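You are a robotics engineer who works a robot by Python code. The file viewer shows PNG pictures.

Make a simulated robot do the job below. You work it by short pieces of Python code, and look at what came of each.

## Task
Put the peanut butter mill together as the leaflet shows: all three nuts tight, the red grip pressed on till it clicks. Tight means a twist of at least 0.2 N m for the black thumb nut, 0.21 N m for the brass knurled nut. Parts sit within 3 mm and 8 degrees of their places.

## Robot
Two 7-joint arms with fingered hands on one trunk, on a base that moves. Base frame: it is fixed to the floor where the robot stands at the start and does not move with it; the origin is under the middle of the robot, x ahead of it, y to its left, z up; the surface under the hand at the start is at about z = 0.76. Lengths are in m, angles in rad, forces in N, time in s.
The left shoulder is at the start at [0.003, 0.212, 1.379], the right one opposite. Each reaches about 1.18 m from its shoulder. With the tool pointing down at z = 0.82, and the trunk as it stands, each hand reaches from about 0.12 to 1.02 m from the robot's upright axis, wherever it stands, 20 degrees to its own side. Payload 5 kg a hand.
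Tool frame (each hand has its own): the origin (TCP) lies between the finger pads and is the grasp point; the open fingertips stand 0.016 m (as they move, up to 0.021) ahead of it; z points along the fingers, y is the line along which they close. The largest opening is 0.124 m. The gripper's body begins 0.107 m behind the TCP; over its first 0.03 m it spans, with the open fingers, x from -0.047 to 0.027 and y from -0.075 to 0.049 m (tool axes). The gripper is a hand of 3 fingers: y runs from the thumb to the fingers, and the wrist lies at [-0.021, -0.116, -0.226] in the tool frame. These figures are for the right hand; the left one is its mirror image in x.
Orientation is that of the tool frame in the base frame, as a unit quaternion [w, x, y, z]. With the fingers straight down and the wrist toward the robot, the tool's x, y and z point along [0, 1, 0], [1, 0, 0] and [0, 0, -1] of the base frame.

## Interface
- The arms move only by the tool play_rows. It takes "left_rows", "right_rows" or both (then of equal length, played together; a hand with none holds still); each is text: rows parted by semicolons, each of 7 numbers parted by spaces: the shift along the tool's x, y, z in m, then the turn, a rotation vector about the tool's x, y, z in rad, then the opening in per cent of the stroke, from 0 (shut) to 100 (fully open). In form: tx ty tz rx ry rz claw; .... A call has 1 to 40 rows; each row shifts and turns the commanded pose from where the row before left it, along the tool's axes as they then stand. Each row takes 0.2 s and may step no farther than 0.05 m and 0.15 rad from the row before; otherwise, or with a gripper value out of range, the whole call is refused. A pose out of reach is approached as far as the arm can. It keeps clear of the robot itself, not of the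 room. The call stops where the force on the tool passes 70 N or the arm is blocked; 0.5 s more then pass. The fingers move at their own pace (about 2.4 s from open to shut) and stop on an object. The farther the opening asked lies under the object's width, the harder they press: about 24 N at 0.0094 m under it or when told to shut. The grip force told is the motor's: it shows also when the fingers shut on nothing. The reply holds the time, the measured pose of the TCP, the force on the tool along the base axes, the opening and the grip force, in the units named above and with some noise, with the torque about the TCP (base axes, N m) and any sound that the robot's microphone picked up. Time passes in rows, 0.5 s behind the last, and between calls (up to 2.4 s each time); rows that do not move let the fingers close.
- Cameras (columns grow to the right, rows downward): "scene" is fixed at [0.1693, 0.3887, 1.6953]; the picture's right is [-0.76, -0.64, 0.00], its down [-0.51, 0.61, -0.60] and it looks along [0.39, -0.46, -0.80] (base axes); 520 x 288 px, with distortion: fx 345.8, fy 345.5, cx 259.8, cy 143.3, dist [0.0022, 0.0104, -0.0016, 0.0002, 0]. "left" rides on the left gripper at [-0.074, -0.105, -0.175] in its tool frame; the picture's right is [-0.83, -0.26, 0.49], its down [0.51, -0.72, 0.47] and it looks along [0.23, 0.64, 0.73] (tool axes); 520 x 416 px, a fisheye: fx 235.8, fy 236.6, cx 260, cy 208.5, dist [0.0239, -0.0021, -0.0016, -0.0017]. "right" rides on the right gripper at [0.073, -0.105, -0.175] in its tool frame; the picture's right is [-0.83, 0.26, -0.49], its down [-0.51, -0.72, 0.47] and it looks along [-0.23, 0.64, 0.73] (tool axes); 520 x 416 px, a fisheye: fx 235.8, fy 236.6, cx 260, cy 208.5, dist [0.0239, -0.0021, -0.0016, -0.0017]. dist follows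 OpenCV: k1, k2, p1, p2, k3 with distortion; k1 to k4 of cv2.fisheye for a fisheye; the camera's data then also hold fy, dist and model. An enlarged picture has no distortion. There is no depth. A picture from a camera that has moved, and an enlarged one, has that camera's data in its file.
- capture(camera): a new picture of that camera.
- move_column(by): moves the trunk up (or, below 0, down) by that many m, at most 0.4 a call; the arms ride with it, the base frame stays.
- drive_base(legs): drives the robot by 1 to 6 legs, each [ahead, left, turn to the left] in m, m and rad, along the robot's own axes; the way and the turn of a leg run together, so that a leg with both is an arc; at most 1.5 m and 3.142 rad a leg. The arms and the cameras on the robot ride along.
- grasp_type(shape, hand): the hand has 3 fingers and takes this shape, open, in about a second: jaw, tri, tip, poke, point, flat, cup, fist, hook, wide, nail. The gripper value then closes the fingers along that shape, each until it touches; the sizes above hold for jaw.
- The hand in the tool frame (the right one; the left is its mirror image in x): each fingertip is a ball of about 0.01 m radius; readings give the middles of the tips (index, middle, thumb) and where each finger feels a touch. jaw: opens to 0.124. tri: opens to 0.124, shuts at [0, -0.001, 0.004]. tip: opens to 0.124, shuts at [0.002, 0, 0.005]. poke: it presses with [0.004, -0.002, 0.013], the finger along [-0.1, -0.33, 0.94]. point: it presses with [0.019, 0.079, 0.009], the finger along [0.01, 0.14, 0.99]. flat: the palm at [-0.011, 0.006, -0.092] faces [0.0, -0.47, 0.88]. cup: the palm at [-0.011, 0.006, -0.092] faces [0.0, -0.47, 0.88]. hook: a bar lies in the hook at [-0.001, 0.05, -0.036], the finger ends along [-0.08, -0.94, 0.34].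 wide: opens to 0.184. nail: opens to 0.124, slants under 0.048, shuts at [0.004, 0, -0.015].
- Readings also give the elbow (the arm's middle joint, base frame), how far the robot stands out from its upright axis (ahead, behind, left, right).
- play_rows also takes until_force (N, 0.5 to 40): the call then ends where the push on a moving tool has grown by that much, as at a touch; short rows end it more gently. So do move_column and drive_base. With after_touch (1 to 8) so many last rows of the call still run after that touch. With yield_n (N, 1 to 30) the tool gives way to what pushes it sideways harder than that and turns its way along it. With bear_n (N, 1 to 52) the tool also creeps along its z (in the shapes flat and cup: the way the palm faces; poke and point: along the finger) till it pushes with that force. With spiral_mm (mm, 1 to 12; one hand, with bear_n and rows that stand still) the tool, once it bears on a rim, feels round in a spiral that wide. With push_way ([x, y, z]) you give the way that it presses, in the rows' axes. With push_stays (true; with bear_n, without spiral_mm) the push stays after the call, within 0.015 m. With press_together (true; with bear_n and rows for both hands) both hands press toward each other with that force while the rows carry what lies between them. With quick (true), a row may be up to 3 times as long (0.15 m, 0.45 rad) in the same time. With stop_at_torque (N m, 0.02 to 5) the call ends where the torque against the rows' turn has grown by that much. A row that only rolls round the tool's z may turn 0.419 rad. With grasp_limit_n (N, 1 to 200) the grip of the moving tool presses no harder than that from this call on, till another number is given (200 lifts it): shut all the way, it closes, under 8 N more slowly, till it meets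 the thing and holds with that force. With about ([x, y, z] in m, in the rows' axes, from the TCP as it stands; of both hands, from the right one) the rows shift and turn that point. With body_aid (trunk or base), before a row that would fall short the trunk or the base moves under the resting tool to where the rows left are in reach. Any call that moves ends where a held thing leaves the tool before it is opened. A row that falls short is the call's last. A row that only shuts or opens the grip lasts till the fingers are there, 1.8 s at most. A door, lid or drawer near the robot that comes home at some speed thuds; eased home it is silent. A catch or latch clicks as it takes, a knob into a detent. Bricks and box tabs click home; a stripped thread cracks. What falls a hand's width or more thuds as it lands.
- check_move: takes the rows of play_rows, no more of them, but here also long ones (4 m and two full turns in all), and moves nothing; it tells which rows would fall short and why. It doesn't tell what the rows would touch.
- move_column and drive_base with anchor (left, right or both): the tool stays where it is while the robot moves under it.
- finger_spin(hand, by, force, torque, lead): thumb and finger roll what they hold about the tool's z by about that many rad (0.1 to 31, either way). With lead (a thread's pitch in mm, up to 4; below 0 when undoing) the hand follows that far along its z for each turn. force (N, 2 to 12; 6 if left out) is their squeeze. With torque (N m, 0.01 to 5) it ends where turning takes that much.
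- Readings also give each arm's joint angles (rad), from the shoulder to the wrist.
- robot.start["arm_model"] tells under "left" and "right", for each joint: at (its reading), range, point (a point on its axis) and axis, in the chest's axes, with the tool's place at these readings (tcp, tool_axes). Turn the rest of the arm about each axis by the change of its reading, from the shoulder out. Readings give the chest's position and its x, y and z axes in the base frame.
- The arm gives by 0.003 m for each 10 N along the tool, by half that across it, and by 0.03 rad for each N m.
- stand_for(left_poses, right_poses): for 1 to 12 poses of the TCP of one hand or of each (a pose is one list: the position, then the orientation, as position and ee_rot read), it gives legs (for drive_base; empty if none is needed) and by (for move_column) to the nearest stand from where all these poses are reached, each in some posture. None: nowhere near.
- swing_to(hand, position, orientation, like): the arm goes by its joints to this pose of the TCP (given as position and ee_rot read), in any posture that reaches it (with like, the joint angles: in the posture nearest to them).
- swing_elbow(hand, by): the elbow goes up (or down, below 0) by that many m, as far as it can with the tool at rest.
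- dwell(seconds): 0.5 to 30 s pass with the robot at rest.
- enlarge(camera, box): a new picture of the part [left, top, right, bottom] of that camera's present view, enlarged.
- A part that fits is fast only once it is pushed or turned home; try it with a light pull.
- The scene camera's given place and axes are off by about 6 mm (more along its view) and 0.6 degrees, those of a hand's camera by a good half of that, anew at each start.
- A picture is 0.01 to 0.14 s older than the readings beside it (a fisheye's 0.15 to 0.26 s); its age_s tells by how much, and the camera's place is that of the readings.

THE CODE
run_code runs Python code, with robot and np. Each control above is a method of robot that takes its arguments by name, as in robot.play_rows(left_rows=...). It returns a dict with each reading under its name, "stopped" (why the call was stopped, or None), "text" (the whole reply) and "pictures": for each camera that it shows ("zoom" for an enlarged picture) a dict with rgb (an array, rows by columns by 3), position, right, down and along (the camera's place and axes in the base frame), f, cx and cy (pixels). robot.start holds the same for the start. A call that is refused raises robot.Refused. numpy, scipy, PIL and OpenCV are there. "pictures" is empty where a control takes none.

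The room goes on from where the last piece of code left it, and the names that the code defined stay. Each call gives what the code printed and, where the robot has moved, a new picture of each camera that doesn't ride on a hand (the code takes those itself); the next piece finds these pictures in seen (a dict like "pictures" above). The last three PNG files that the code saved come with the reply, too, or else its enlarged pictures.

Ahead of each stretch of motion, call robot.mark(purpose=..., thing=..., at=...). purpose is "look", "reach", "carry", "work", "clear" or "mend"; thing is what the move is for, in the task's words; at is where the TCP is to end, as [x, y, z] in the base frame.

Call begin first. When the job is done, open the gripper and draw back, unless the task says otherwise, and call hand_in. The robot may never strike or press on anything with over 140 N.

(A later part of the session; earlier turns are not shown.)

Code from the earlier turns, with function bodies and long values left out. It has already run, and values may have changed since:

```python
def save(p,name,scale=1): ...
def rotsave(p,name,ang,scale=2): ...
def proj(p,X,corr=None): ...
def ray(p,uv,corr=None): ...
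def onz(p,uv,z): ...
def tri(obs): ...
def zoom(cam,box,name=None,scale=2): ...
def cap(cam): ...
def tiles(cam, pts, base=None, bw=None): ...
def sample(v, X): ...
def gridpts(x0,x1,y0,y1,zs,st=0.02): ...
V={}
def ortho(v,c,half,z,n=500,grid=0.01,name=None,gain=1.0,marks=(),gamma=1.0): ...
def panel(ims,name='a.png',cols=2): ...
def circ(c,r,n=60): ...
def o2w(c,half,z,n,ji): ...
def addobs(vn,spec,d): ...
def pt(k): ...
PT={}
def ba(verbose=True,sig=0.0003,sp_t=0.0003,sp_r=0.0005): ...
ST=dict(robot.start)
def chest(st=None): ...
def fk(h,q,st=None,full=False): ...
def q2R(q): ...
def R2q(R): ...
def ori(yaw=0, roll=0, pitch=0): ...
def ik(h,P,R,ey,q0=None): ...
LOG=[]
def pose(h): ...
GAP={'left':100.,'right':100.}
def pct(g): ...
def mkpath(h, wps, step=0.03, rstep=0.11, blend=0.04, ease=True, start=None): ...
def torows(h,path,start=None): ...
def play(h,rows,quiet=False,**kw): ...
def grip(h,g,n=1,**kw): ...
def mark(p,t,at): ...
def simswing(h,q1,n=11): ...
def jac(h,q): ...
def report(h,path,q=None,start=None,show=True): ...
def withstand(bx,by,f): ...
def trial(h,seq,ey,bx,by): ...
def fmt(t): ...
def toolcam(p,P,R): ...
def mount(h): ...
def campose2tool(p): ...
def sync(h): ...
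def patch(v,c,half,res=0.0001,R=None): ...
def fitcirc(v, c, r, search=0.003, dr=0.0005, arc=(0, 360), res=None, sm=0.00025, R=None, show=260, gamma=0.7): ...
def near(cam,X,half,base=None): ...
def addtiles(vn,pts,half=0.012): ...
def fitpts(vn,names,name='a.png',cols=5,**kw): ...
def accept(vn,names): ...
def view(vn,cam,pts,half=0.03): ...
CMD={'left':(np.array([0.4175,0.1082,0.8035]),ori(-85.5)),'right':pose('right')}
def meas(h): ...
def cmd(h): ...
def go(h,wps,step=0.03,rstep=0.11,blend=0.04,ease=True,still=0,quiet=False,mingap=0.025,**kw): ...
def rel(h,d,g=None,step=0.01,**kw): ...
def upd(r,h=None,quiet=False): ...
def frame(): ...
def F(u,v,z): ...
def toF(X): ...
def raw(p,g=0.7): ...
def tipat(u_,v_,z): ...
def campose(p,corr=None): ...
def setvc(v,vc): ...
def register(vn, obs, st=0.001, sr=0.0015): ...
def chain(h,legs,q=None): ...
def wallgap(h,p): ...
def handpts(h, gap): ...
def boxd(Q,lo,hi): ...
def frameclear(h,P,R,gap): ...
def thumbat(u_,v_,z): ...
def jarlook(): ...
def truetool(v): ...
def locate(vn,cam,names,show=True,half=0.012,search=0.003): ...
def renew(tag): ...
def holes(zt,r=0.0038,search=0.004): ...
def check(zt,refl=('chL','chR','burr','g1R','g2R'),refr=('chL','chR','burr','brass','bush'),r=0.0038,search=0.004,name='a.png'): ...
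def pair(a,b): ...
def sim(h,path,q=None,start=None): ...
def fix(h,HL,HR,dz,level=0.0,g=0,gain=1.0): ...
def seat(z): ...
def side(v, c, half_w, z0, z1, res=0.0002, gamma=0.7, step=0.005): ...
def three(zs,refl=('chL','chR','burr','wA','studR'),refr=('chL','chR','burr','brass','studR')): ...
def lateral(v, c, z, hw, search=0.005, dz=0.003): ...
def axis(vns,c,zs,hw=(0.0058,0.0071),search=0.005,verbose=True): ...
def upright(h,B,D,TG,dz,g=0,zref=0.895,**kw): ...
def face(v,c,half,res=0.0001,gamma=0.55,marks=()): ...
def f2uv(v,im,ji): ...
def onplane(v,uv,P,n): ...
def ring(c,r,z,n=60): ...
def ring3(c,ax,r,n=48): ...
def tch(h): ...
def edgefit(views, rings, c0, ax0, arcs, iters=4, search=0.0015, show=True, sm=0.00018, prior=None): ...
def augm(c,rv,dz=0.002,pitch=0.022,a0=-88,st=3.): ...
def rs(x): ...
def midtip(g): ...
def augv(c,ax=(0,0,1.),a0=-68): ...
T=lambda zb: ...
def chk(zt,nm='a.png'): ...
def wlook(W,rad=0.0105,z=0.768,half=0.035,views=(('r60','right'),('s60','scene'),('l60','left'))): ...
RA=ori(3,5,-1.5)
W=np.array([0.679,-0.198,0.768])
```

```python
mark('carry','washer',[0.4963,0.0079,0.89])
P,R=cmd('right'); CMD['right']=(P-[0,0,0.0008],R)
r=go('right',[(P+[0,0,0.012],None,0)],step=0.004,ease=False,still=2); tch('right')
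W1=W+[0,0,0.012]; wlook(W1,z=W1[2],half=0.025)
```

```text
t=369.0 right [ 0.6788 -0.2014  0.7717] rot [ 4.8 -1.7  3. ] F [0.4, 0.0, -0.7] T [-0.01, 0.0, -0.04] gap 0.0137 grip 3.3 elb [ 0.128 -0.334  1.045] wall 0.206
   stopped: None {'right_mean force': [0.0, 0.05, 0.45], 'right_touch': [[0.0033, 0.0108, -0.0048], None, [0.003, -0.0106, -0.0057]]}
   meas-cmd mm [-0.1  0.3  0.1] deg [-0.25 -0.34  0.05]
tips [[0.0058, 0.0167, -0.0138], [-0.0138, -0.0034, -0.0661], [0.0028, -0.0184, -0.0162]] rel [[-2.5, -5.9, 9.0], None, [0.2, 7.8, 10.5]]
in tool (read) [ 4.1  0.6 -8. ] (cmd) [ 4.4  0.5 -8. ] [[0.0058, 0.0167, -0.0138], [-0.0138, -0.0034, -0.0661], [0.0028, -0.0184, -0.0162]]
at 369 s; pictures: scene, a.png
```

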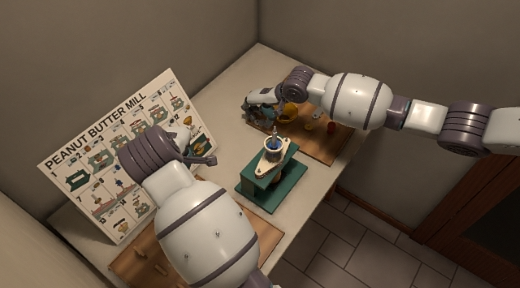

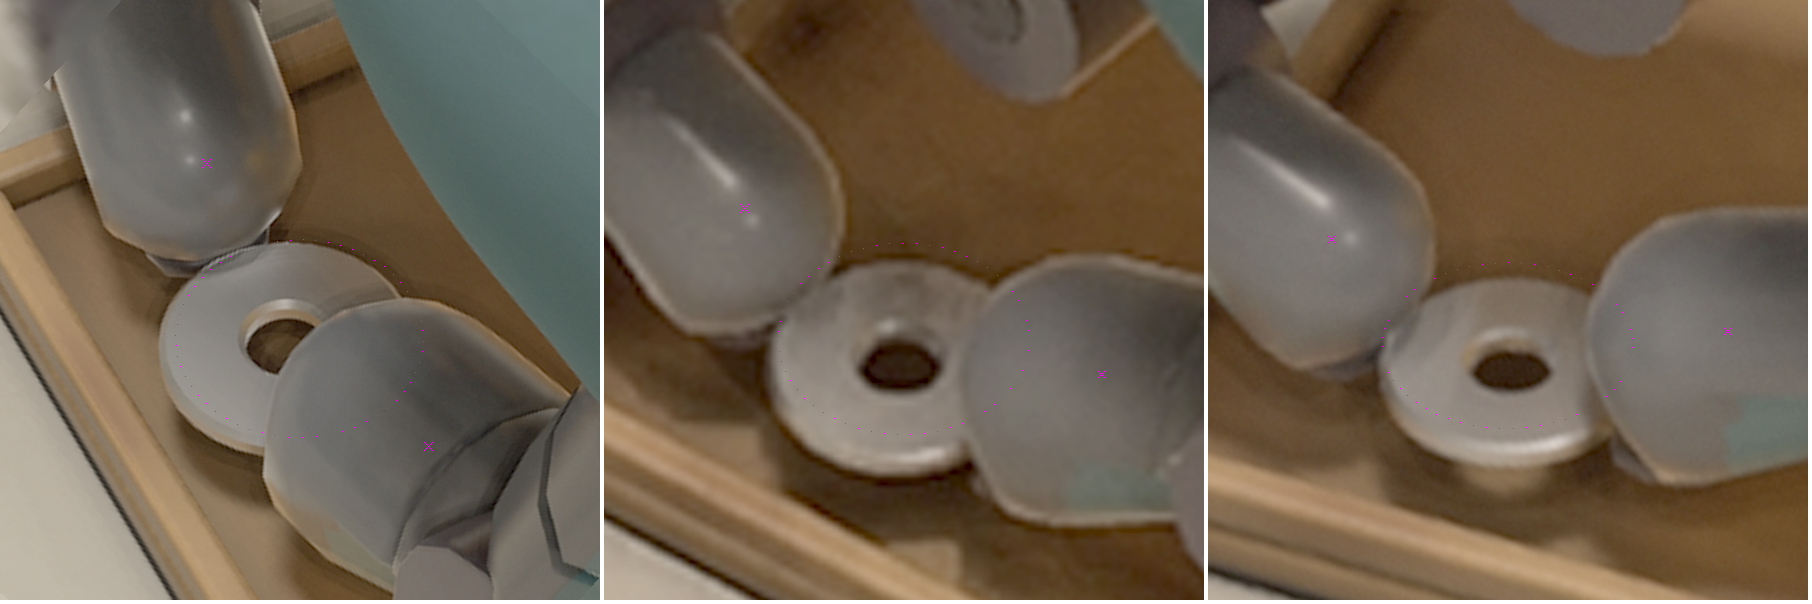

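```python
WT=np.array([0.0042,0.0002,-0.0058]); R2=ori(3.5,1,-1.5); SL=PT['studL'].copy(); T=lambda S,z: np.array([S[0],S[1],z])-R2@WT
P=cmd('right')[0]
r=go('right',[([P[0]-.004,P[1],0.88],None,0),([0.61,-0.08,1.03],ori(3.5,3,-1.5),0),(T(SL,1.02)+[0.03,0.012,0],R2,0),(T(SL,0.96)+[0,0.004,0],R2,0),(T(SL,0.915),R2,0)],step=[0.022,0.03,0.028,0.02,0.01],blend=[0.05,0.05,0.025,0.02],still=3); tch('right')
def slook(S,z,rad=0.0105,half=0.025):
    X=np.array([S[0],S[1],z]); ims=[]
    for vn,cam in(('r61','right'),('s61','scene'),('l61','left')):
        view(vn,cam,[X],half); addtiles(vn,[X],0.014)
        ims.append(face(V[vn],X-[0,0,.003],half,res=half/300,marks=[ring(X,rad,z),ring(X,.0036,z),ring(S,.002,S[2])]))
    panel(ims,'a.png',3)
slook(SL,0.916)
```

```text
t=374.7 right [0.4953 0.0067 0.9061] rot [ 0.7 -1.5  3.3] F [0.4, -0.7, 0.1] T [0.0, -0.01, 0.07] gap 0.013 grip 2.9 elb [ 0.072 -0.324  0.997] wall 0.207
   stopped: None {'right_mean force': [-0.16, 0.29, -0.18], 'right_touch': [[0.0035, 0.0111, -0.006], None, [0.0043, -0.011, -0.0059]]}
   meas-cmd mm [-1.2  2.9 -3. ] deg [-0.31 -0.08 -0.17]
tips [[0.0058, 0.0167, -0.0138], [-0.0132, -0.0047, -0.0644], [0.0028, -0.0184, -0.0162]] rel [[-2.3, -5.6, 7.8], None, [1.5, 7.4, 10.3]]
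at 375 s; pictures: scene, a.png
```

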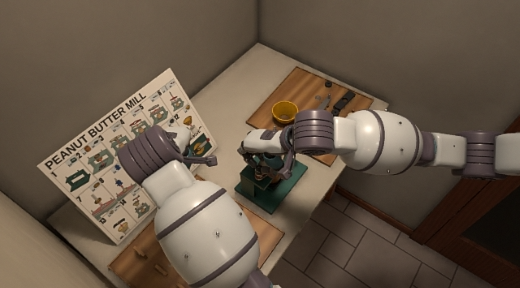

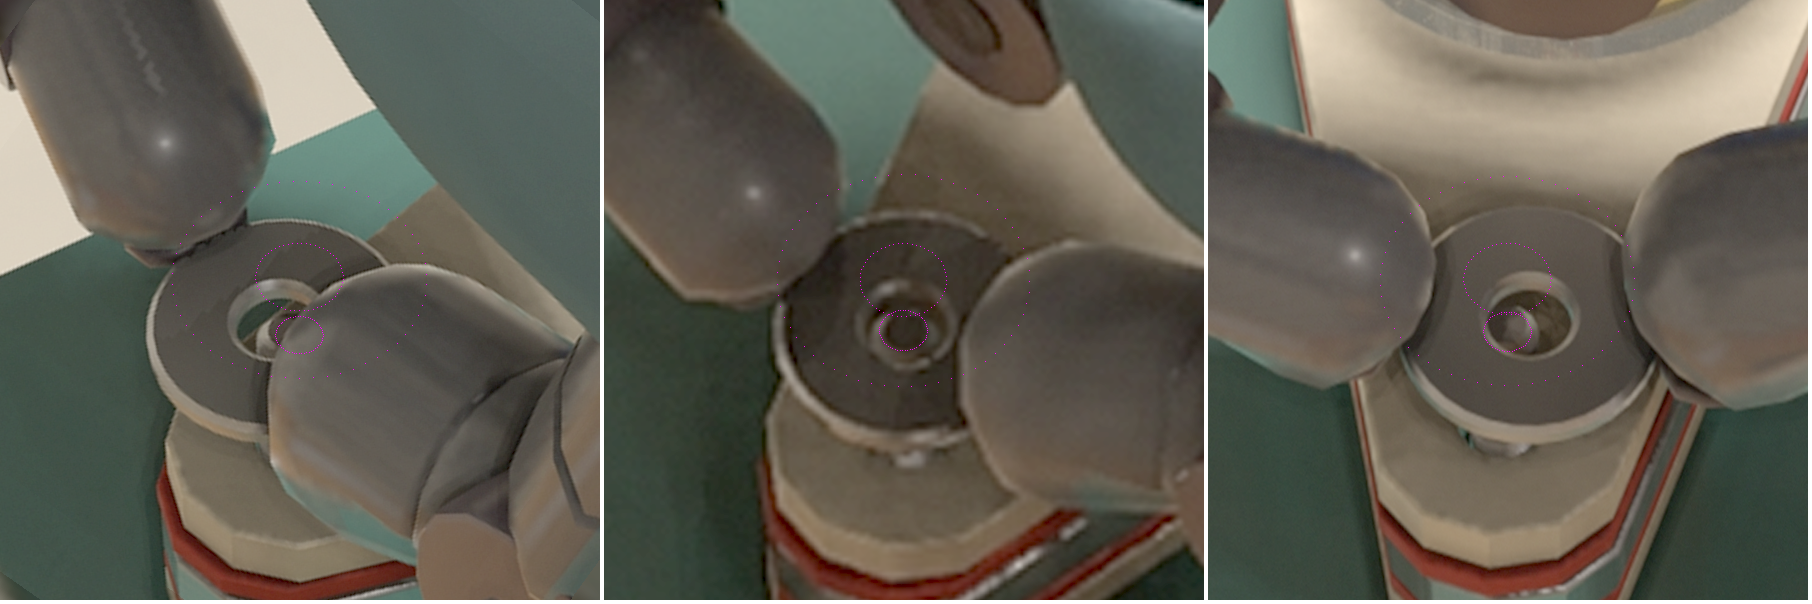

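```python
def reloff(X,half,d):
    # d: view -> ((j,i) of the part,(j,i) of the target) in the face pictures about X; gives part minus target
    A=[];b=[]
    for vn,(p,q) in d.items():
        C,_=campose(V[vn]); n=X-C; n/=np.linalg.norm(n); e=np.cross(n,[0,0,1.]); e/=np.linalg.norm(e); u=np.cross(e,n); res=half/300
        A+=[e,u]; b+=[(p[0]-q[0])*res,-(p[1]-q[1])*res]
    x=np.linalg.lstsq(np.array(A),np.array(b),rcond=None)[0]; print('offset mm',(x*1000).round(2),'res',((np.array(A)@x-b)*1000).round(2)); return x
x=reloff(SL+[0,0,.005],0.025,{'r61':((277,320),(288,332)),'s61':((299,321),(304,334)),'l61':((323,314),(303,331))})
```

```text
offset mm [-1.77  2.02  5.48] res [-0.06  0.49  0.46 -0.38 -0.22 -0.18]
at 375 s; pictures: none, as the robot has not moved
```

```python
r=go('right',[(cmd('right')[0]+[0.0017,-0.002,-0.0015],None,0)],ease=False,still=2)
slook(SL,0.9122)
```

```text
t=375.4 right [0.4972 0.0028 0.904 ] rot [ 0.7 -1.5  3.3] F [0.3, 0.9, 0.5] T [-0.01, -0.02, 0.01] gap 0.013 grip 2.8 elb [ 0.072 -0.324  0.997] wall 0.207
   stopped: None {'right_mean force': [0.36, -0.45, -0.11], 'right_touch': [[0.0036, 0.0108, -0.0049], None, [0.0035, -0.0116, -0.0056]]}
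   meas-cmd mm [-1.   1.  -3.6] deg [-0.31 -0.08 -0.17]
at 375 s; pictures: scene, a.png
```

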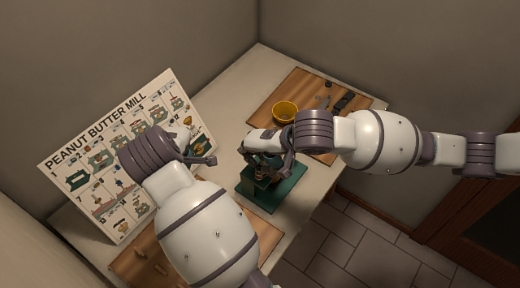

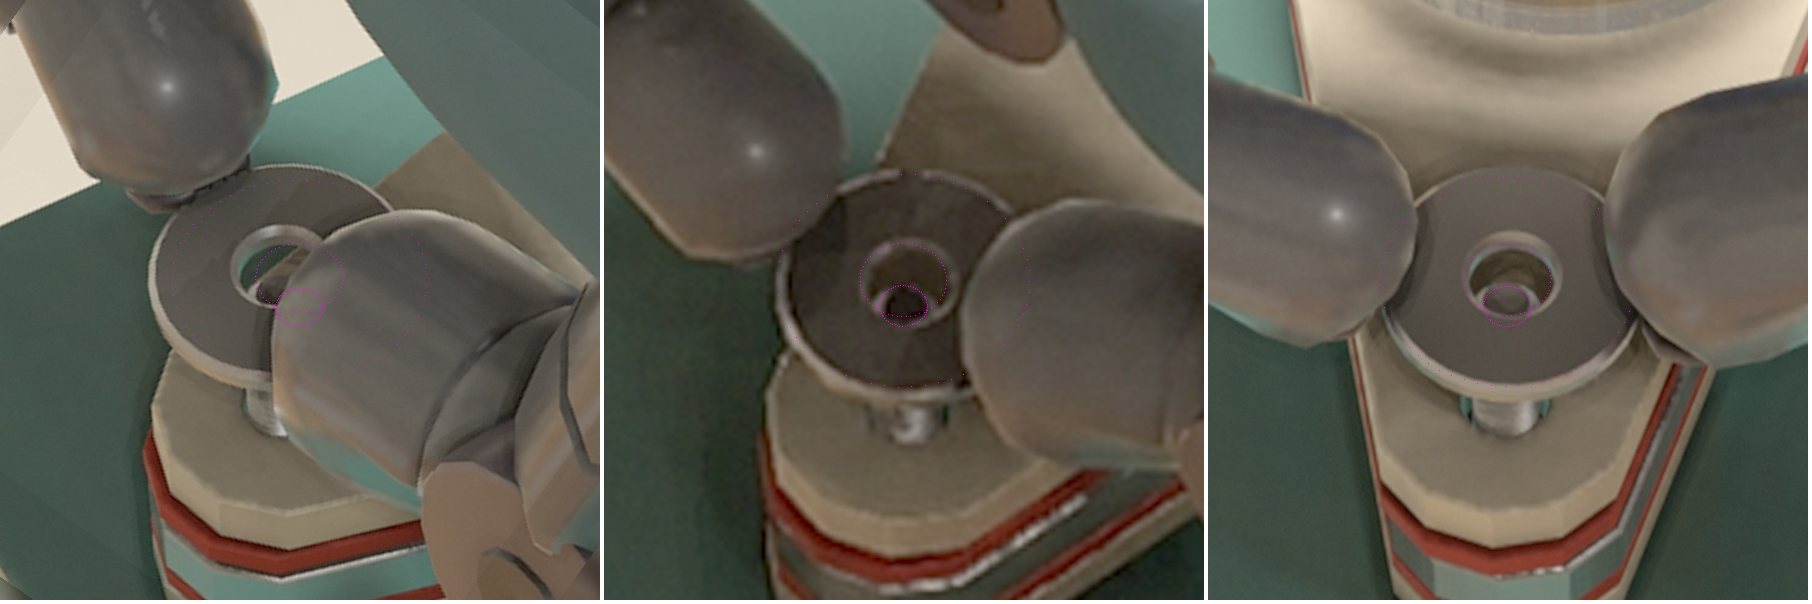

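```python
P=cmd('right')[0]+[0.0005,0.0003,0]
r=go('right',[(P-[0,0,0.017],None,0)],step=0.0025,ease=False,until_force=2); tch('right')
mark('clear','washer',[0.55,-0.1,1.04])
r=grip('right',16,1,quiet=True)
P=cmd('right')[0]
r=go('right',[(P+[0,0.003,0.04],None,17),(P+[0.02,0.008,0.13],None,17),([0.58,-0.12,1.045],ori(0,3,-1.5),17),([0.59,-0.33,0.95],ori(-5,4,-1.5),17)],step=[0.015,0.025,0.03,0.035],blend=[0.02,0.03,0.05],still=2)
WB=PT['wB']; X=SL.copy(); X[2]=0.893; ims=[]
for vn,cam in(('s62','scene'),('l62','left')):
    view(vn,cam,[X],0.03); ims.append(face(V[vn],X,0.025,res=0.025/300,marks=[ring(X,.0105,.894)]))
V['r62']=tiles('right',[WB+[a,b,0] for a in np.arange(-.09,.091,.015) for b in np.arange(-.09,.091,.015)])
ims.append(ortho(V['r62'],WB,0.09,0.768,n=600,grid=0.02,gamma=.7,marks=[ring(WB,.0105,.768)]))
panel(ims,'a.png',3)
```

```text
t=377.2 right [0.4975 0.0027 0.8884] rot [ 0.7 -1.5  3.3] F [-0.7, -0.5, -0.5] T [-0.02, 0.01, 0.0] gap 0.0129 grip 3.2 elb [ 0.068 -0.323  0.992] wall 0.207
   stopped: None {'right_touch': [[0.0028, 0.0101, -0.0047], None, [0.0037, -0.011, -0.0055]]}
   meas-cmd mm [-1.2  0.6 -2.2] deg [-0.31 -0.08 -0.17]
tips [[0.0058, 0.0167, -0.0138], [-0.0132, -0.0047, -0.0644], [0.0028, -0.0184, -0.0162]] rel [[-3.0, -6.6, 9.1], None, [0.9, 7.4, 10.7]]
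t=383.0 right [ 0.5897 -0.3284  0.9507] rot [ 3.8 -1.9 -4.7] F [0.1, 0.5, 0.0] T [-0.04, -0.02, 0.0] gap 0.0196 grip 0.1 elb [ 0.052 -0.473  1.054] wall 0.055
   stopped: None {'right_mean force': [-0.05, -0.4, 0.2]}
   meas-cmd mm [-0.3  1.6  0.7] deg [-0.14 -0.2   0.34]
at 383 s; pictures: scene, a.png
```

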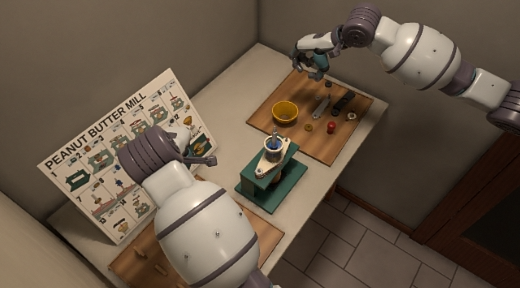

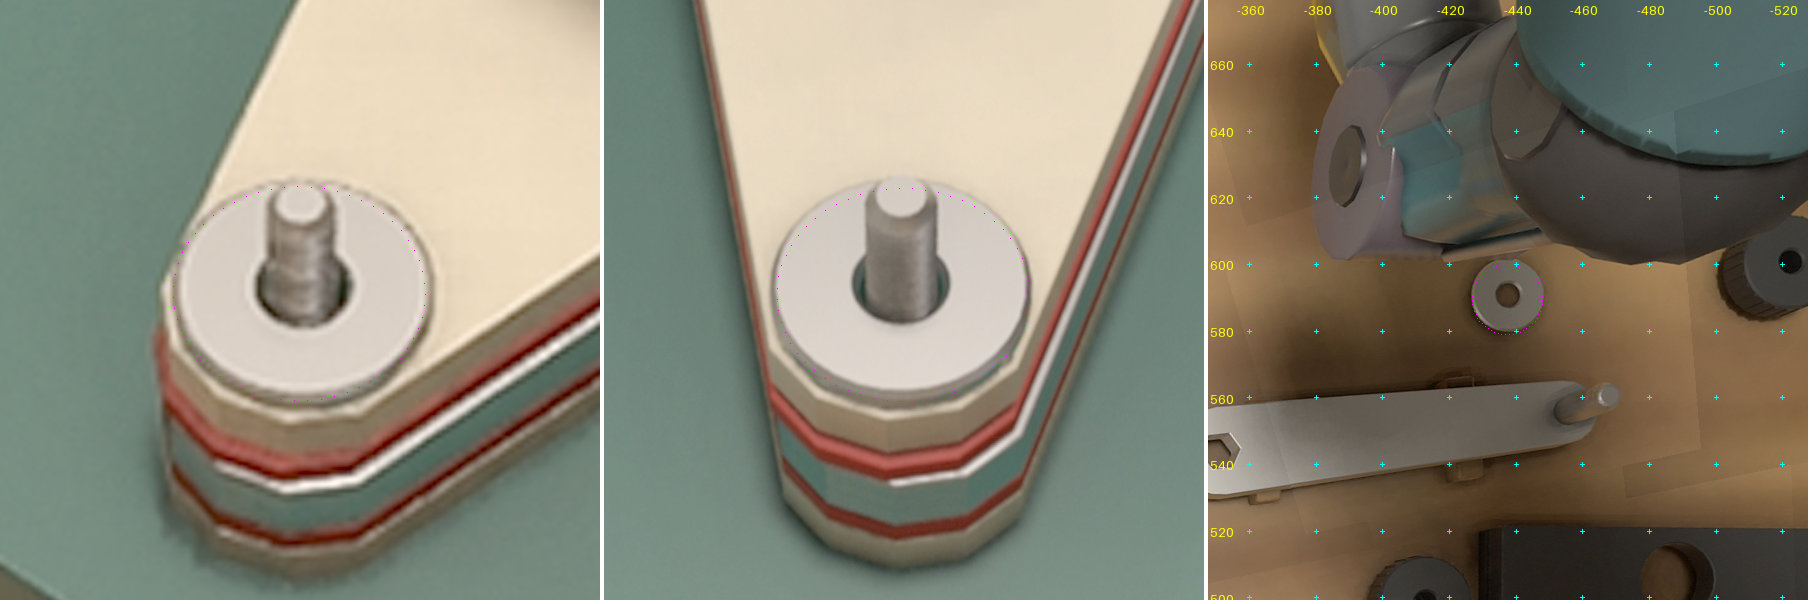

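```python
view('s62','scene',[WB],0.02); addtiles('l62',[WB],0.015)
for vn in('s62','l62','r62'):
    cc,r_,o=fitcirc(V[vn],WB,0.0105,search=0.002,dr=0.0002); print(vn,cc,r_)
RA=ori(-80,4,-1.5); WT=np.array([0.0042,0.0,-0.0045]); PA=np.array([0.5895,-0.4372,0.768])-RA@WT; print(PA)
w=[([PA[0],PA[1]+0.01,0.87],ori(-70,4,-1.5),16),([PA[0],PA[1],0.82],RA,16),([PA[0],PA[1],0.776],RA,16)]
p=mkpath('right',w,start=cmd('right')); report('right',p,start=cmd('right'))
for q,pp in sim('right',p,None,cmd('right'))[::2]: print(pp[3].round(3),q.round(2))
```

```text
s62 [ 0.5889 -0.4368  0.7681] 0.010762500000000001
l62 [ 0.5887 -0.4368  0.7681] 0.010925000000000002
r62 [ 0.5909 -0.4371  0.7681] 0.01085
[ 0.5857 -0.438   0.7632]
  sim: rows 15 elbow gap 0.058 wrist gap 0.185 joint margin 0.42 end elbow [ 0.085 -0.356  1.016] q [ 0.71  0.3  -0.3   1.08 -0.26 -1.49  1.54]
[ 0.052 -0.47   1.052] [ 0.69  0.57 -0.38  1.55  0.47 -1.26  0.48]
[ 0.048 -0.458  1.041] [ 0.66  0.54 -0.37  1.55  0.32 -1.31  0.66]
[ 0.048 -0.443  1.031] [ 0.65  0.5  -0.35  1.53  0.17 -1.38  0.84]
[ 0.052 -0.426  1.024] [ 0.65  0.46 -0.33  1.49  0.04 -1.45  1.01]
[ 0.061 -0.407  1.02 ] [ 0.67  0.42 -0.32  1.42 -0.07 -1.52  1.18]
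[ 0.075 -0.387  1.02 ] [ 0.69  0.37 -0.3   1.33 -0.17 -1.59  1.34]
[ 0.086 -0.363  1.019] [ 0.71  0.32 -0.29  1.16 -0.25 -1.57  1.51]
[ 0.085 -0.356  1.016] [ 0.71  0.3  -0.3   1.08 -0.26 -1.49  1.54]
at 383 s; pictures: 1622_zoom.png, 1623_zoom.png
```

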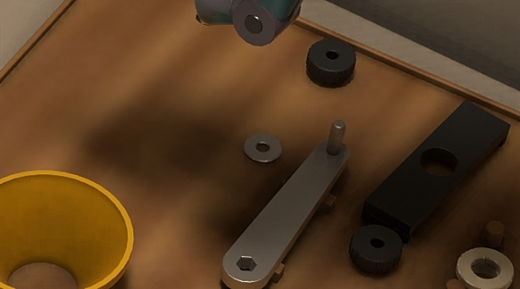

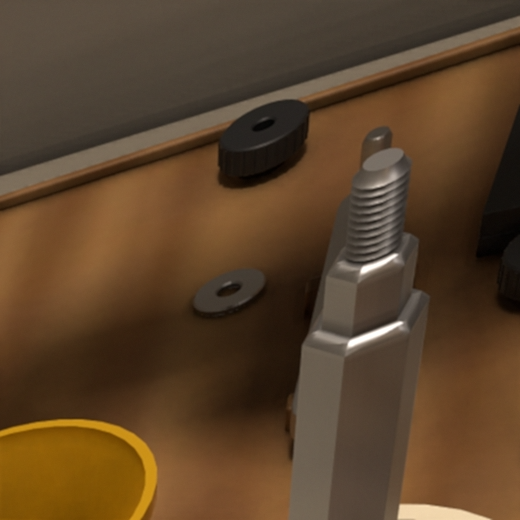

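```python
W=PT['wB']=np.array([0.589,-0.4369,0.768]); PA=W-RA@WT
mark('reach','washer',[PA[0],PA[1],0.761])
r=go('right',[([PA[0],PA[1]+0.01,0.87],ori(-70,4,-1.5),16),([PA[0],PA[1],0.82],RA,16),([PA[0],PA[1],0.776],RA,16)],step=[0.03,0.02,0.012],blend=0.025,still=3)
wlook(W,half=0.06)
```

```text
t=387.3 right [ 0.5845 -0.4369  0.7765] rot [  2.2  -4.3 -80.1] F [-0.2, -0.2, -0.5] T [0.01, 0.0, 0.0] gap 0.0196 grip 0.1 elb [ 0.085 -0.355  1.015] wall 0.178
   stopped: None {'right_mean force': [-0.29, 0.32, -0.06]}
   meas-cmd mm [-0.7  0.8  0.5] deg [-0.22 -0.14 -0.08]
in tool (read) [3.8 0.5 8.8] (cmd) [ 3.3 -0.3  8.2] [[0.0052, 0.0192, -0.0142], [-0.0138, -0.0035, -0.0571], [0.0029, -0.0209, -0.0154]]
at 387 s; pictures: scene, a.png
```

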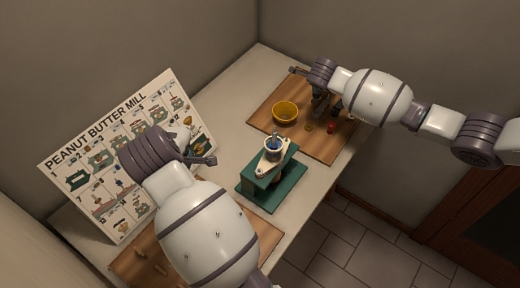

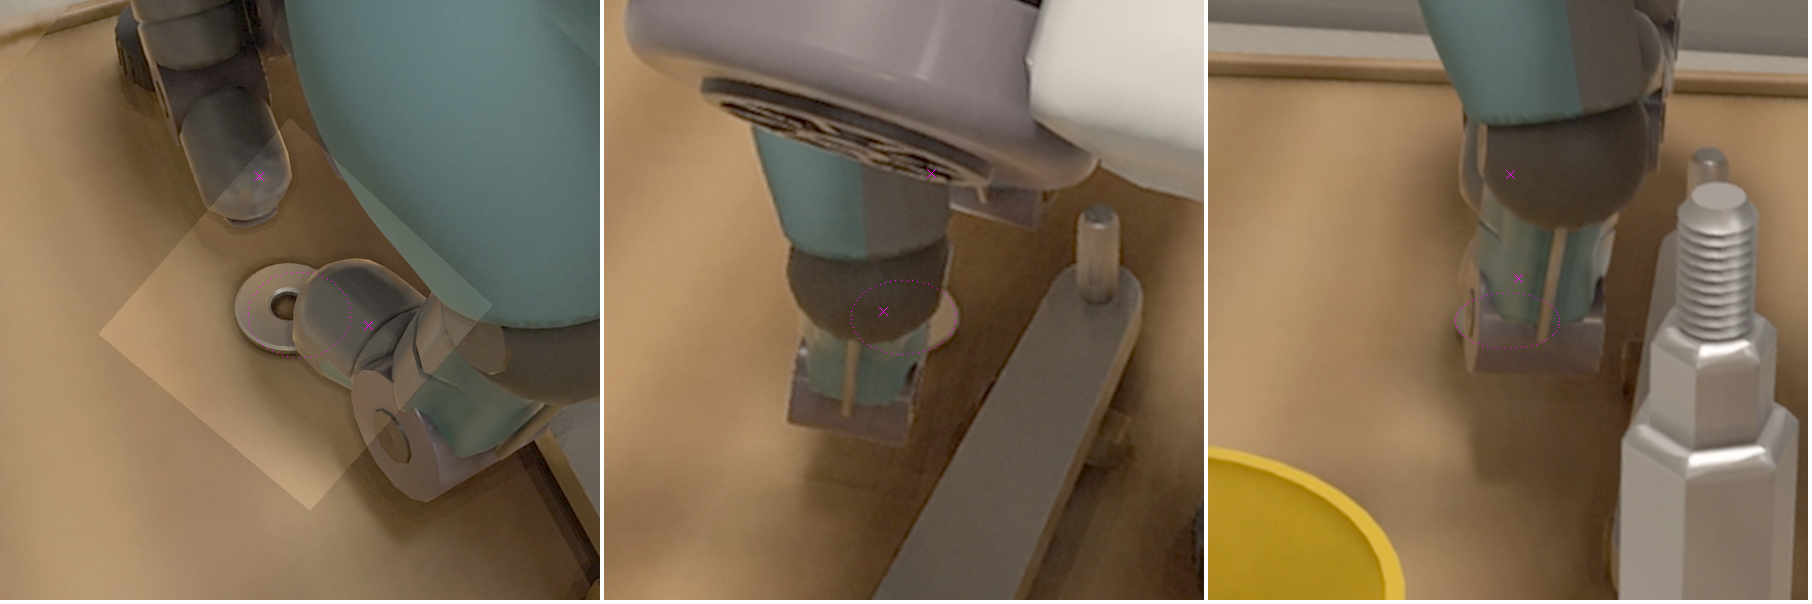

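```python
def faceuv(v,c,half,res,ji):
    C,_=campose(v); n=np.array(c)-C; n/=np.linalg.norm(n); e=np.cross(n,[0,0,1.]); e/=np.linalg.norm(e); u=np.cross(e,n)
    return proj(v,c+(-half+(ji[0]+.5)*res)*e+(half-(ji[1]+.5)*res)*u)
e=[x for x in LOG if abs(x['t']-375.4)<0.05][0]; Pq,Rq=np.array(e['right_position']),q2R(e['right_ee_rot'])
X=np.array([SL[0],SL[1],0.9122-.003]); uv=faceuv(V['r61'],X,0.025,0.025/300,(276,266))
Y=onplane(V['r61'],uv,Pq+Rq[:,2]*-0.0065,Rq[:,2]); seen_=Rq.T@(Y-Pq); print('held washer as the right camera has it',(seen_*1000).round(1))
WCAM=seen_.copy()
Pm,Rm=meas('right'); cc,r_,o=fitcirc(V['r60'],W+[0.002,-0.001,0],0.0105,search=0.003,dr=0.0002,show=400,arc=(-120,60)); o.save('a.png')
print('washer B by right camera, tool frame once down',((Rm.T@(cc-(Pm-[0,0,Pm[2]-0.7612])))*1000).round(1))
```

```text
held washer as the right camera has it [ 5.7  2.7 -6.5]
washer B by right camera, tool frame once down [ 6.3  4.  -6.2]
at 387 s; pictures: a.png
```

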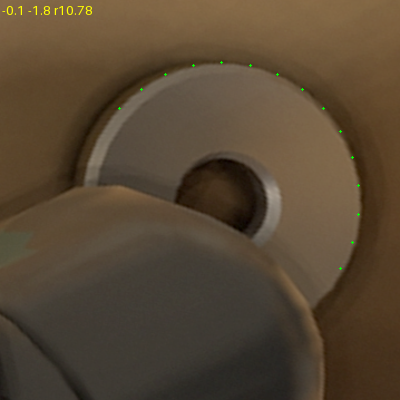

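```python
P=cmd('right')[0]+ori(-80)@np.array([0.0004,0.0008,0])
r=go('right',[([P[0],P[1],0.767],None,None),([P[0],P[1],0.755],None,None)],step=0.002,blend=0,ease=False,until_force=2.5); tch('right')
t=ST.get('right_touch'); ok=bool(t) and all(c is None or (abs(c[1])<0.022 and c[2]>-0.008) for c in t) and meas('right')[0][2]<0.7645
print('on the board',ok)
if ok:
    r=play('right',['0 0 0 0 0 0 16']*2+['0 0 0 0 0 0 0']*3,bear_n=4,grasp_limit_n=5); tch('right')
    CMD['right']=(meas('right')[0],RA)
wlook(W,half=0.03)
```

```text
t=389.8 right [ 0.5851 -0.4373  0.76  ] rot [  2.2  -4.3 -80.1] F [0.4, -0.1, 0.7] T [0.01, -0.04, 0.0] gap 0.0211 grip 0.1 elb [ 0.088 -0.354  1.015] wall 0.180
   stopped: stopped in row 10 (right hand): the force on the tool changed by as much as was asked; the commanded pose now lies on the row's line, as far along as the tool got {'right_touch': [None, None, [-0.0026, -0.0133, -0.0058]]}
   meas-cmd mm [-0.6  1.1  0. ] deg [-0.22 -0.14 -0.08]
tips [[0.005, 0.0194, -0.015], [-0.0138, -0.0035, -0.0571], [0.0029, -0.0209, -0.0154]] rel [None, None, [-5.5, 7.6, 9.6]]
on the board True
t=391.5 right [ 0.5839 -0.4355  0.7612] rot [  2.2  -4.3 -80.1] F [0.2, 0.7, 2.4] T [0.0, -0.01, -0.01] gap 0.0142 grip 5.1 elb [ 0.086 -0.35   1.015] wall 0.183
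   stopped: None {'right_mean force': [-0.41, 0.59, 3.39], 'right_touch': [[0.0041, 0.0106, -0.0061], None, [0.0015, -0.0115, -0.0071]]}
tips [[0.005, 0.0171, -0.0137], [-0.0132, -0.0053, -0.0639], [0.0034, -0.0185, -0.0169]] rel [[-0.9, -6.5, 7.6], None, [-1.9, 7.0, 9.8]]
in tool (read) [ 5.3  2.5 -6.4] (cmd) [ 5.2  2.4 -6.4] [[0.005, 0.0171, -0.0137], [-0.0132, -0.0053, -0.0639], [0.0034, -0.0185, -0.0169]]
at 392 s; pictures: scene, a.png
```

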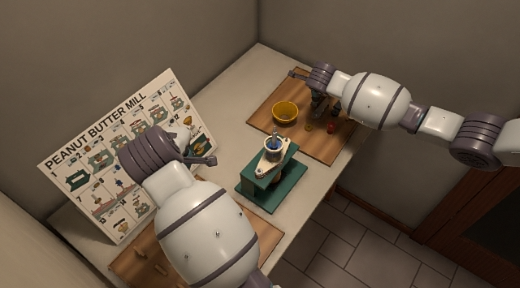

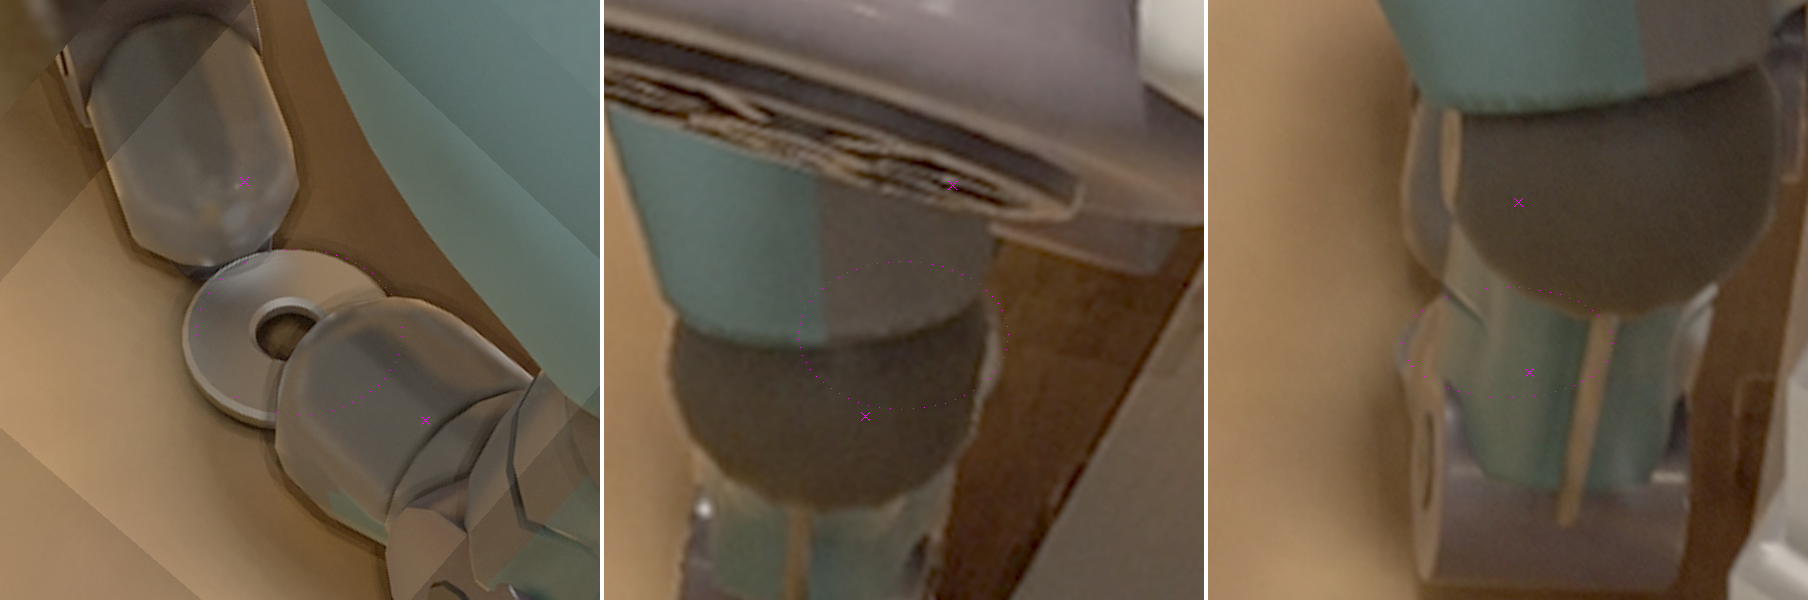

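```python
SR=PT['studR'].copy(); mark('carry','washer',[SR[0],SR[1]-0.004,0.889])
P,R=cmd('right'); CMD['right']=(P-[0,0,0.001],R)
r=go('right',[(P+[0,0,0.02],None,0)],step=0.005,ease=False); tch('right')
t=ST.get('right_touch')
if t and t[0] and t[2] and ST['right_finger_gap']>0.011:
    WT=np.array([0.0042,-0.0002,-0.0058]); R2=ori(15,4,-1.5); T=lambda S,z: np.array([S[0],S[1],z])-R2@WT
    r=go('right',[(P+[0,0.01,0.10],ori(-70,4,-1.5),0),(T(SR,0.975)+[0.01,-0.04,0],ori(8,4,-1.5),0),(T(SR,0.94)+[0,-0.002,0],R2,0),(T(SR,0.916),R2,0)],step=[0.022,0.03,0.018,0.008],blend=[0.05,0.03,0.01],still=3); tch('right')
    slook(SR,0.917)
```

```text
t=392.9 right [ 0.5869 -0.4357  0.7807] rot [  2.2  -4.3 -80.1] F [0.0, 0.0, 0.2] T [-0.01, -0.01, -0.02] gap 0.0142 grip 2.9 elb [ 0.086 -0.357  1.013] wall 0.176
   stopped: None {'right_touch': [[0.0022, 0.0102, -0.0064], None, [0.0019, -0.0119, -0.0071]]}
   meas-cmd mm [ 3.  -0.2 -0.5] deg [-0.22 -0.14 -0.08]
tips [[0.005, 0.0171, -0.0137], [-0.0127, -0.004, -0.0651], [0.0019, -0.0185, -0.0171]] rel [[-2.8, -6.9, 7.3], None, [0.0, 6.6, 10.0]]
t=398.4 right [ 0.5067 -0.1273  0.9071] rot [ 3.7 -1.1 14.9] F [0.0, -0.3, -0.9] T [0.02, 0.01, -0.01] gap 0.0144 grip 2.7 elb [ 0.037 -0.42   1.008] wall 0.105
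   stopped: None {'right_mean force': [0.14, -0.04, 0.11], 'right_touch': [[0.0028, 0.01, -0.006], None, [0.0033, -0.0118, -0.0058]]}
   meas-cmd mm [ 0.9  0.  -2.8] deg [-0.5  -0.16 -0.  ]
tips [[0.005, 0.0171, -0.0137], [-0.0127, -0.004, -0.0651], [0.0025, -0.0185, -0.0153]] rel [[-2.2, -7.1, 7.7], None, [0.8, 6.7, 9.5]]
at 398 s; pictures: scene, a.png
```

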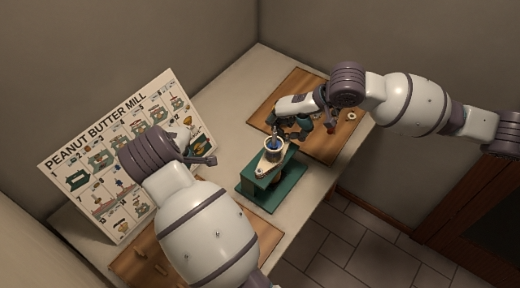

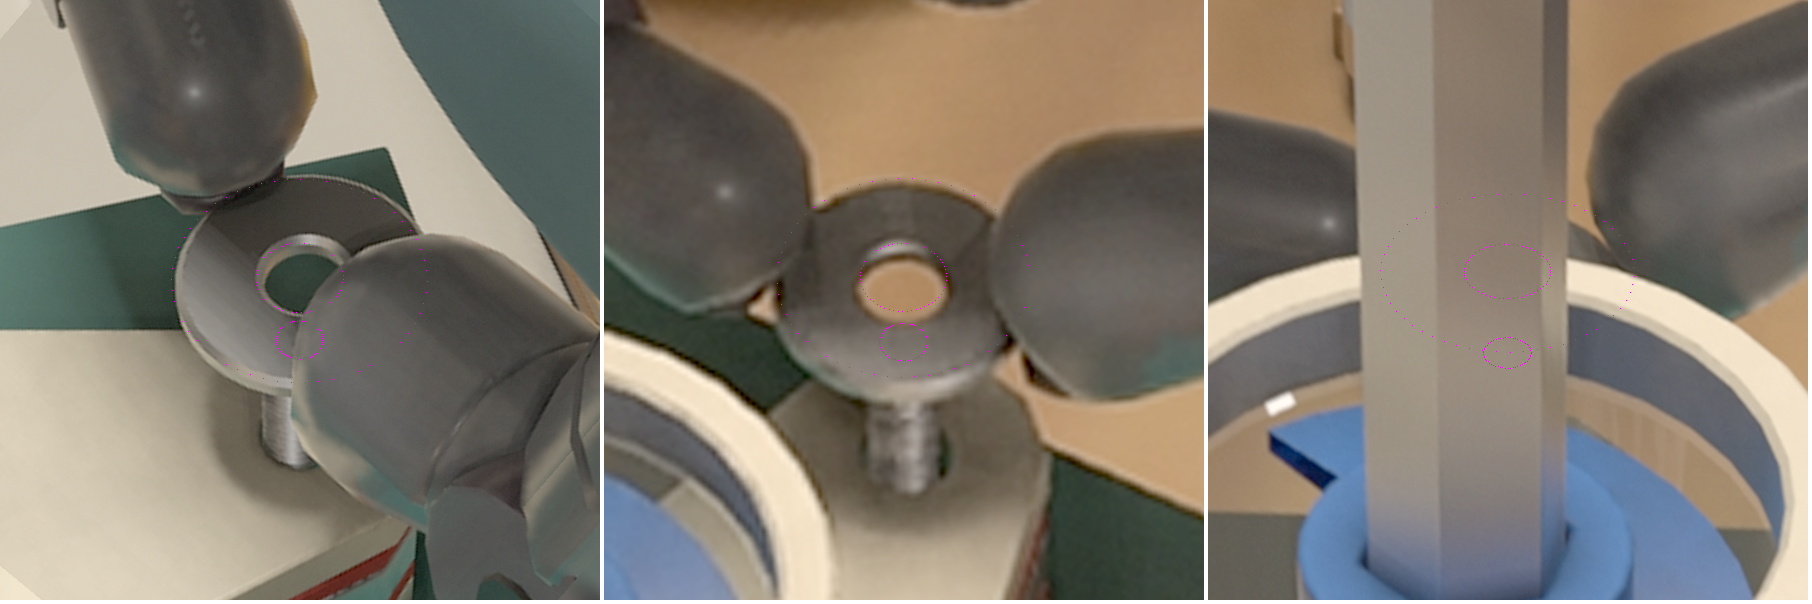

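```python
x=reloff(SR+[0,0,.006],0.025,{'r61':((305,274),(296,321)),'s61':((295,280),(304,342))})
d=-x.copy(); d[2]=-0.003; print(d)
if np.hypot(*d[:2])<0.004:
    r=go('right',[(cmd('right')[0]+d*[0.85,0.85,1],None,0)],ease=False,still=2); slook(SR,0.912)
```

```text
offset mm [ 1.44 -1.21  5.24] res [ 0.15  0.54  0.2  -0.52]
[-0.0014  0.0012 -0.003 ]
t=399.1 right [ 0.5045 -0.1285  0.9054] rot [ 3.7 -1.1 14.9] F [0.2, 0.7, 0.6] T [0.0, 0.0, -0.01] gap 0.0144 grip 3.3 elb [ 0.036 -0.424  1.01 ] wall 0.102
   stopped: None {'right_mean force': [-0.25, 0.63, -0.02], 'right_touch': [[0.0031, 0.0099, -0.006], None, [0.0038, -0.0121, -0.0065]]}
   meas-cmd mm [-0.  -2.2 -1.5] deg [-0.5  -0.16 -0.  ]
at 399 s; pictures: scene, a.png
```

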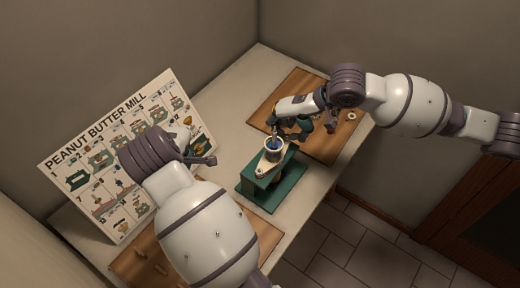

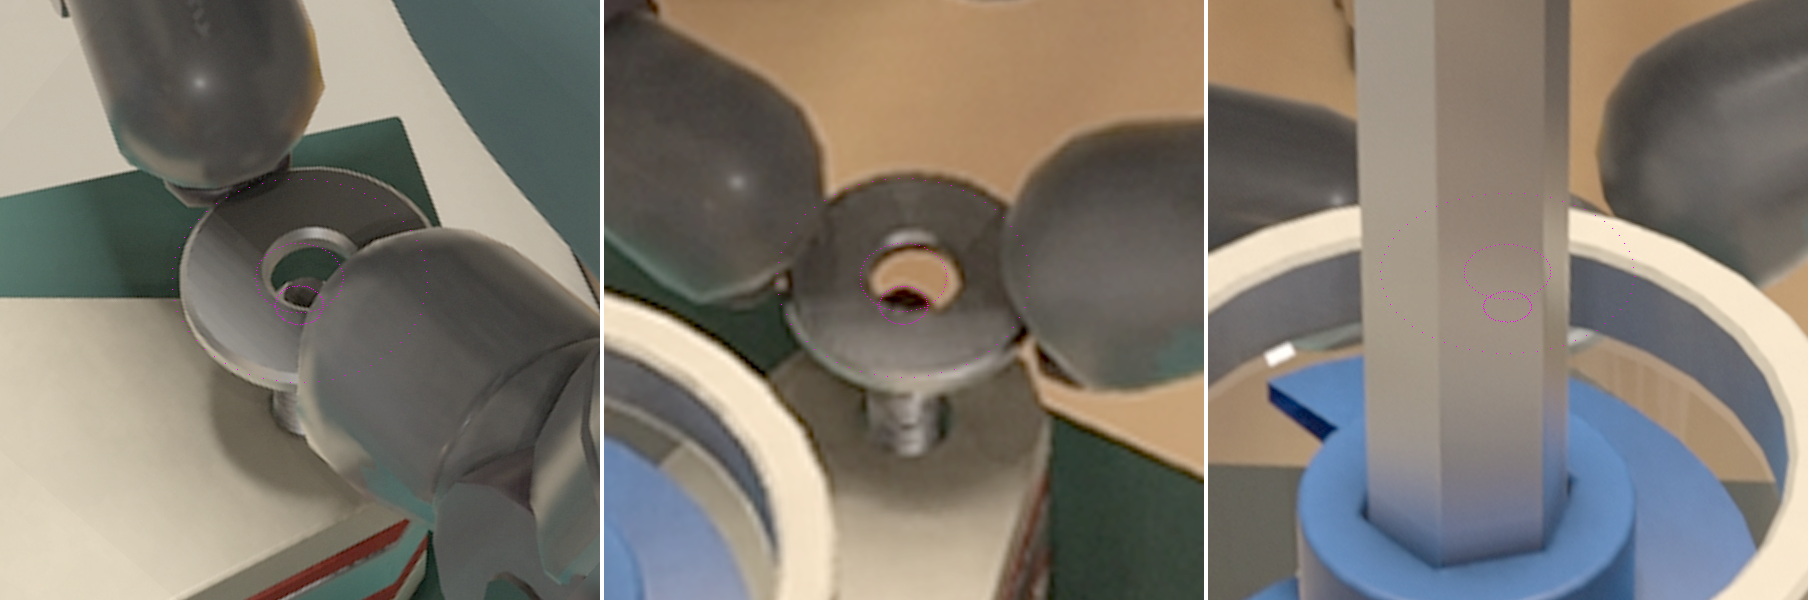

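```python
P=cmd('right')[0]+[0.0003,0.0005,0]
r=go('right',[(P-[0,0,0.0165],None,0)],step=0.0025,ease=False,until_force=2); tch('right')
mark('clear','washer',[0.52,-0.3,0.95])
r=grip('right',16,1,quiet=True)
P=cmd('right')[0]
r=go('right',[(P+[0,-0.002,0.04],None,19),([0.53,-0.31,0.93],ori(-25,0,0),30)],step=[0.015,0.03],blend=0.02,still=2)
X=SR.copy(); X[2]=0.893; ims=[]
view('s62','scene',[X],0.03); ims.append(face(V['s62'],X,0.025,res=0.025/300,marks=[ring(X,.0105,.894)]))
NA,NB=PT['nutA'],PT['nutB']
for vn,cam in(('s63','scene'),('l63','left'),('r63','right')):
    view(vn,cam,[NA,NB],0.02)
ims.append(side(V['l63'],NA,0.025,0.75,0.80,res=0.025/300)); ims.append(side(V['s63'],NB,0.025,0.75,0.80,res=0.025/300))
panel(ims,'a.png',3)
ortho(V['r40'],(0.53,-0.46),(0.11,0.1),0.781,n=800,grid=0.02,name='b.png',gamma=0.6)
print([k for k in V if 'lf' in k or 'left' in k])
```

```text
t=401.0 right [ 0.5053 -0.1264  0.8874] rot [ 3.7 -1.1 14.9] F [-0.3, 0.5, -0.3] T [0.0, 0.0, 0.01] gap 0.0144 grip 3.4 elb [ 0.032 -0.42   1.005] wall 0.104
   stopped: None {'right_touch': [[0.0028, 0.0094, -0.0055], None, [0.0031, -0.0116, -0.0061]]}
   meas-cmd mm [ 0.5 -0.6 -3. ] deg [-0.5  -0.16 -0.  ]
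tips [[0.005, 0.0171, -0.0137], [-0.0127, -0.004, -0.0651], [0.0025, -0.0185, -0.0153]] rel [[-2.2, -7.7, 8.2], None, [0.6, 6.9, 9.2]]
t=405.0 right [ 0.5313 -0.3111  0.9262] rot [ -0.1  -0.1 -24.7] F [-0.1, 0.8, 0.1] T [-0.01, -0.04, -0.03] gap 0.0372 grip 0.0 elb [ 0.031 -0.445  1.015] wall 0.079
   stopped: None {'right_mean force': [0.17, -0.48, 0.21]}
   meas-cmd mm [ 1.3 -1.1 -3.8] deg [-0.1  -0.06  0.25]
['left0', 'left1', 'left2', 'left3', 'left4', 'left5']
at 405 s; pictures: scene, a.png, b.png
```

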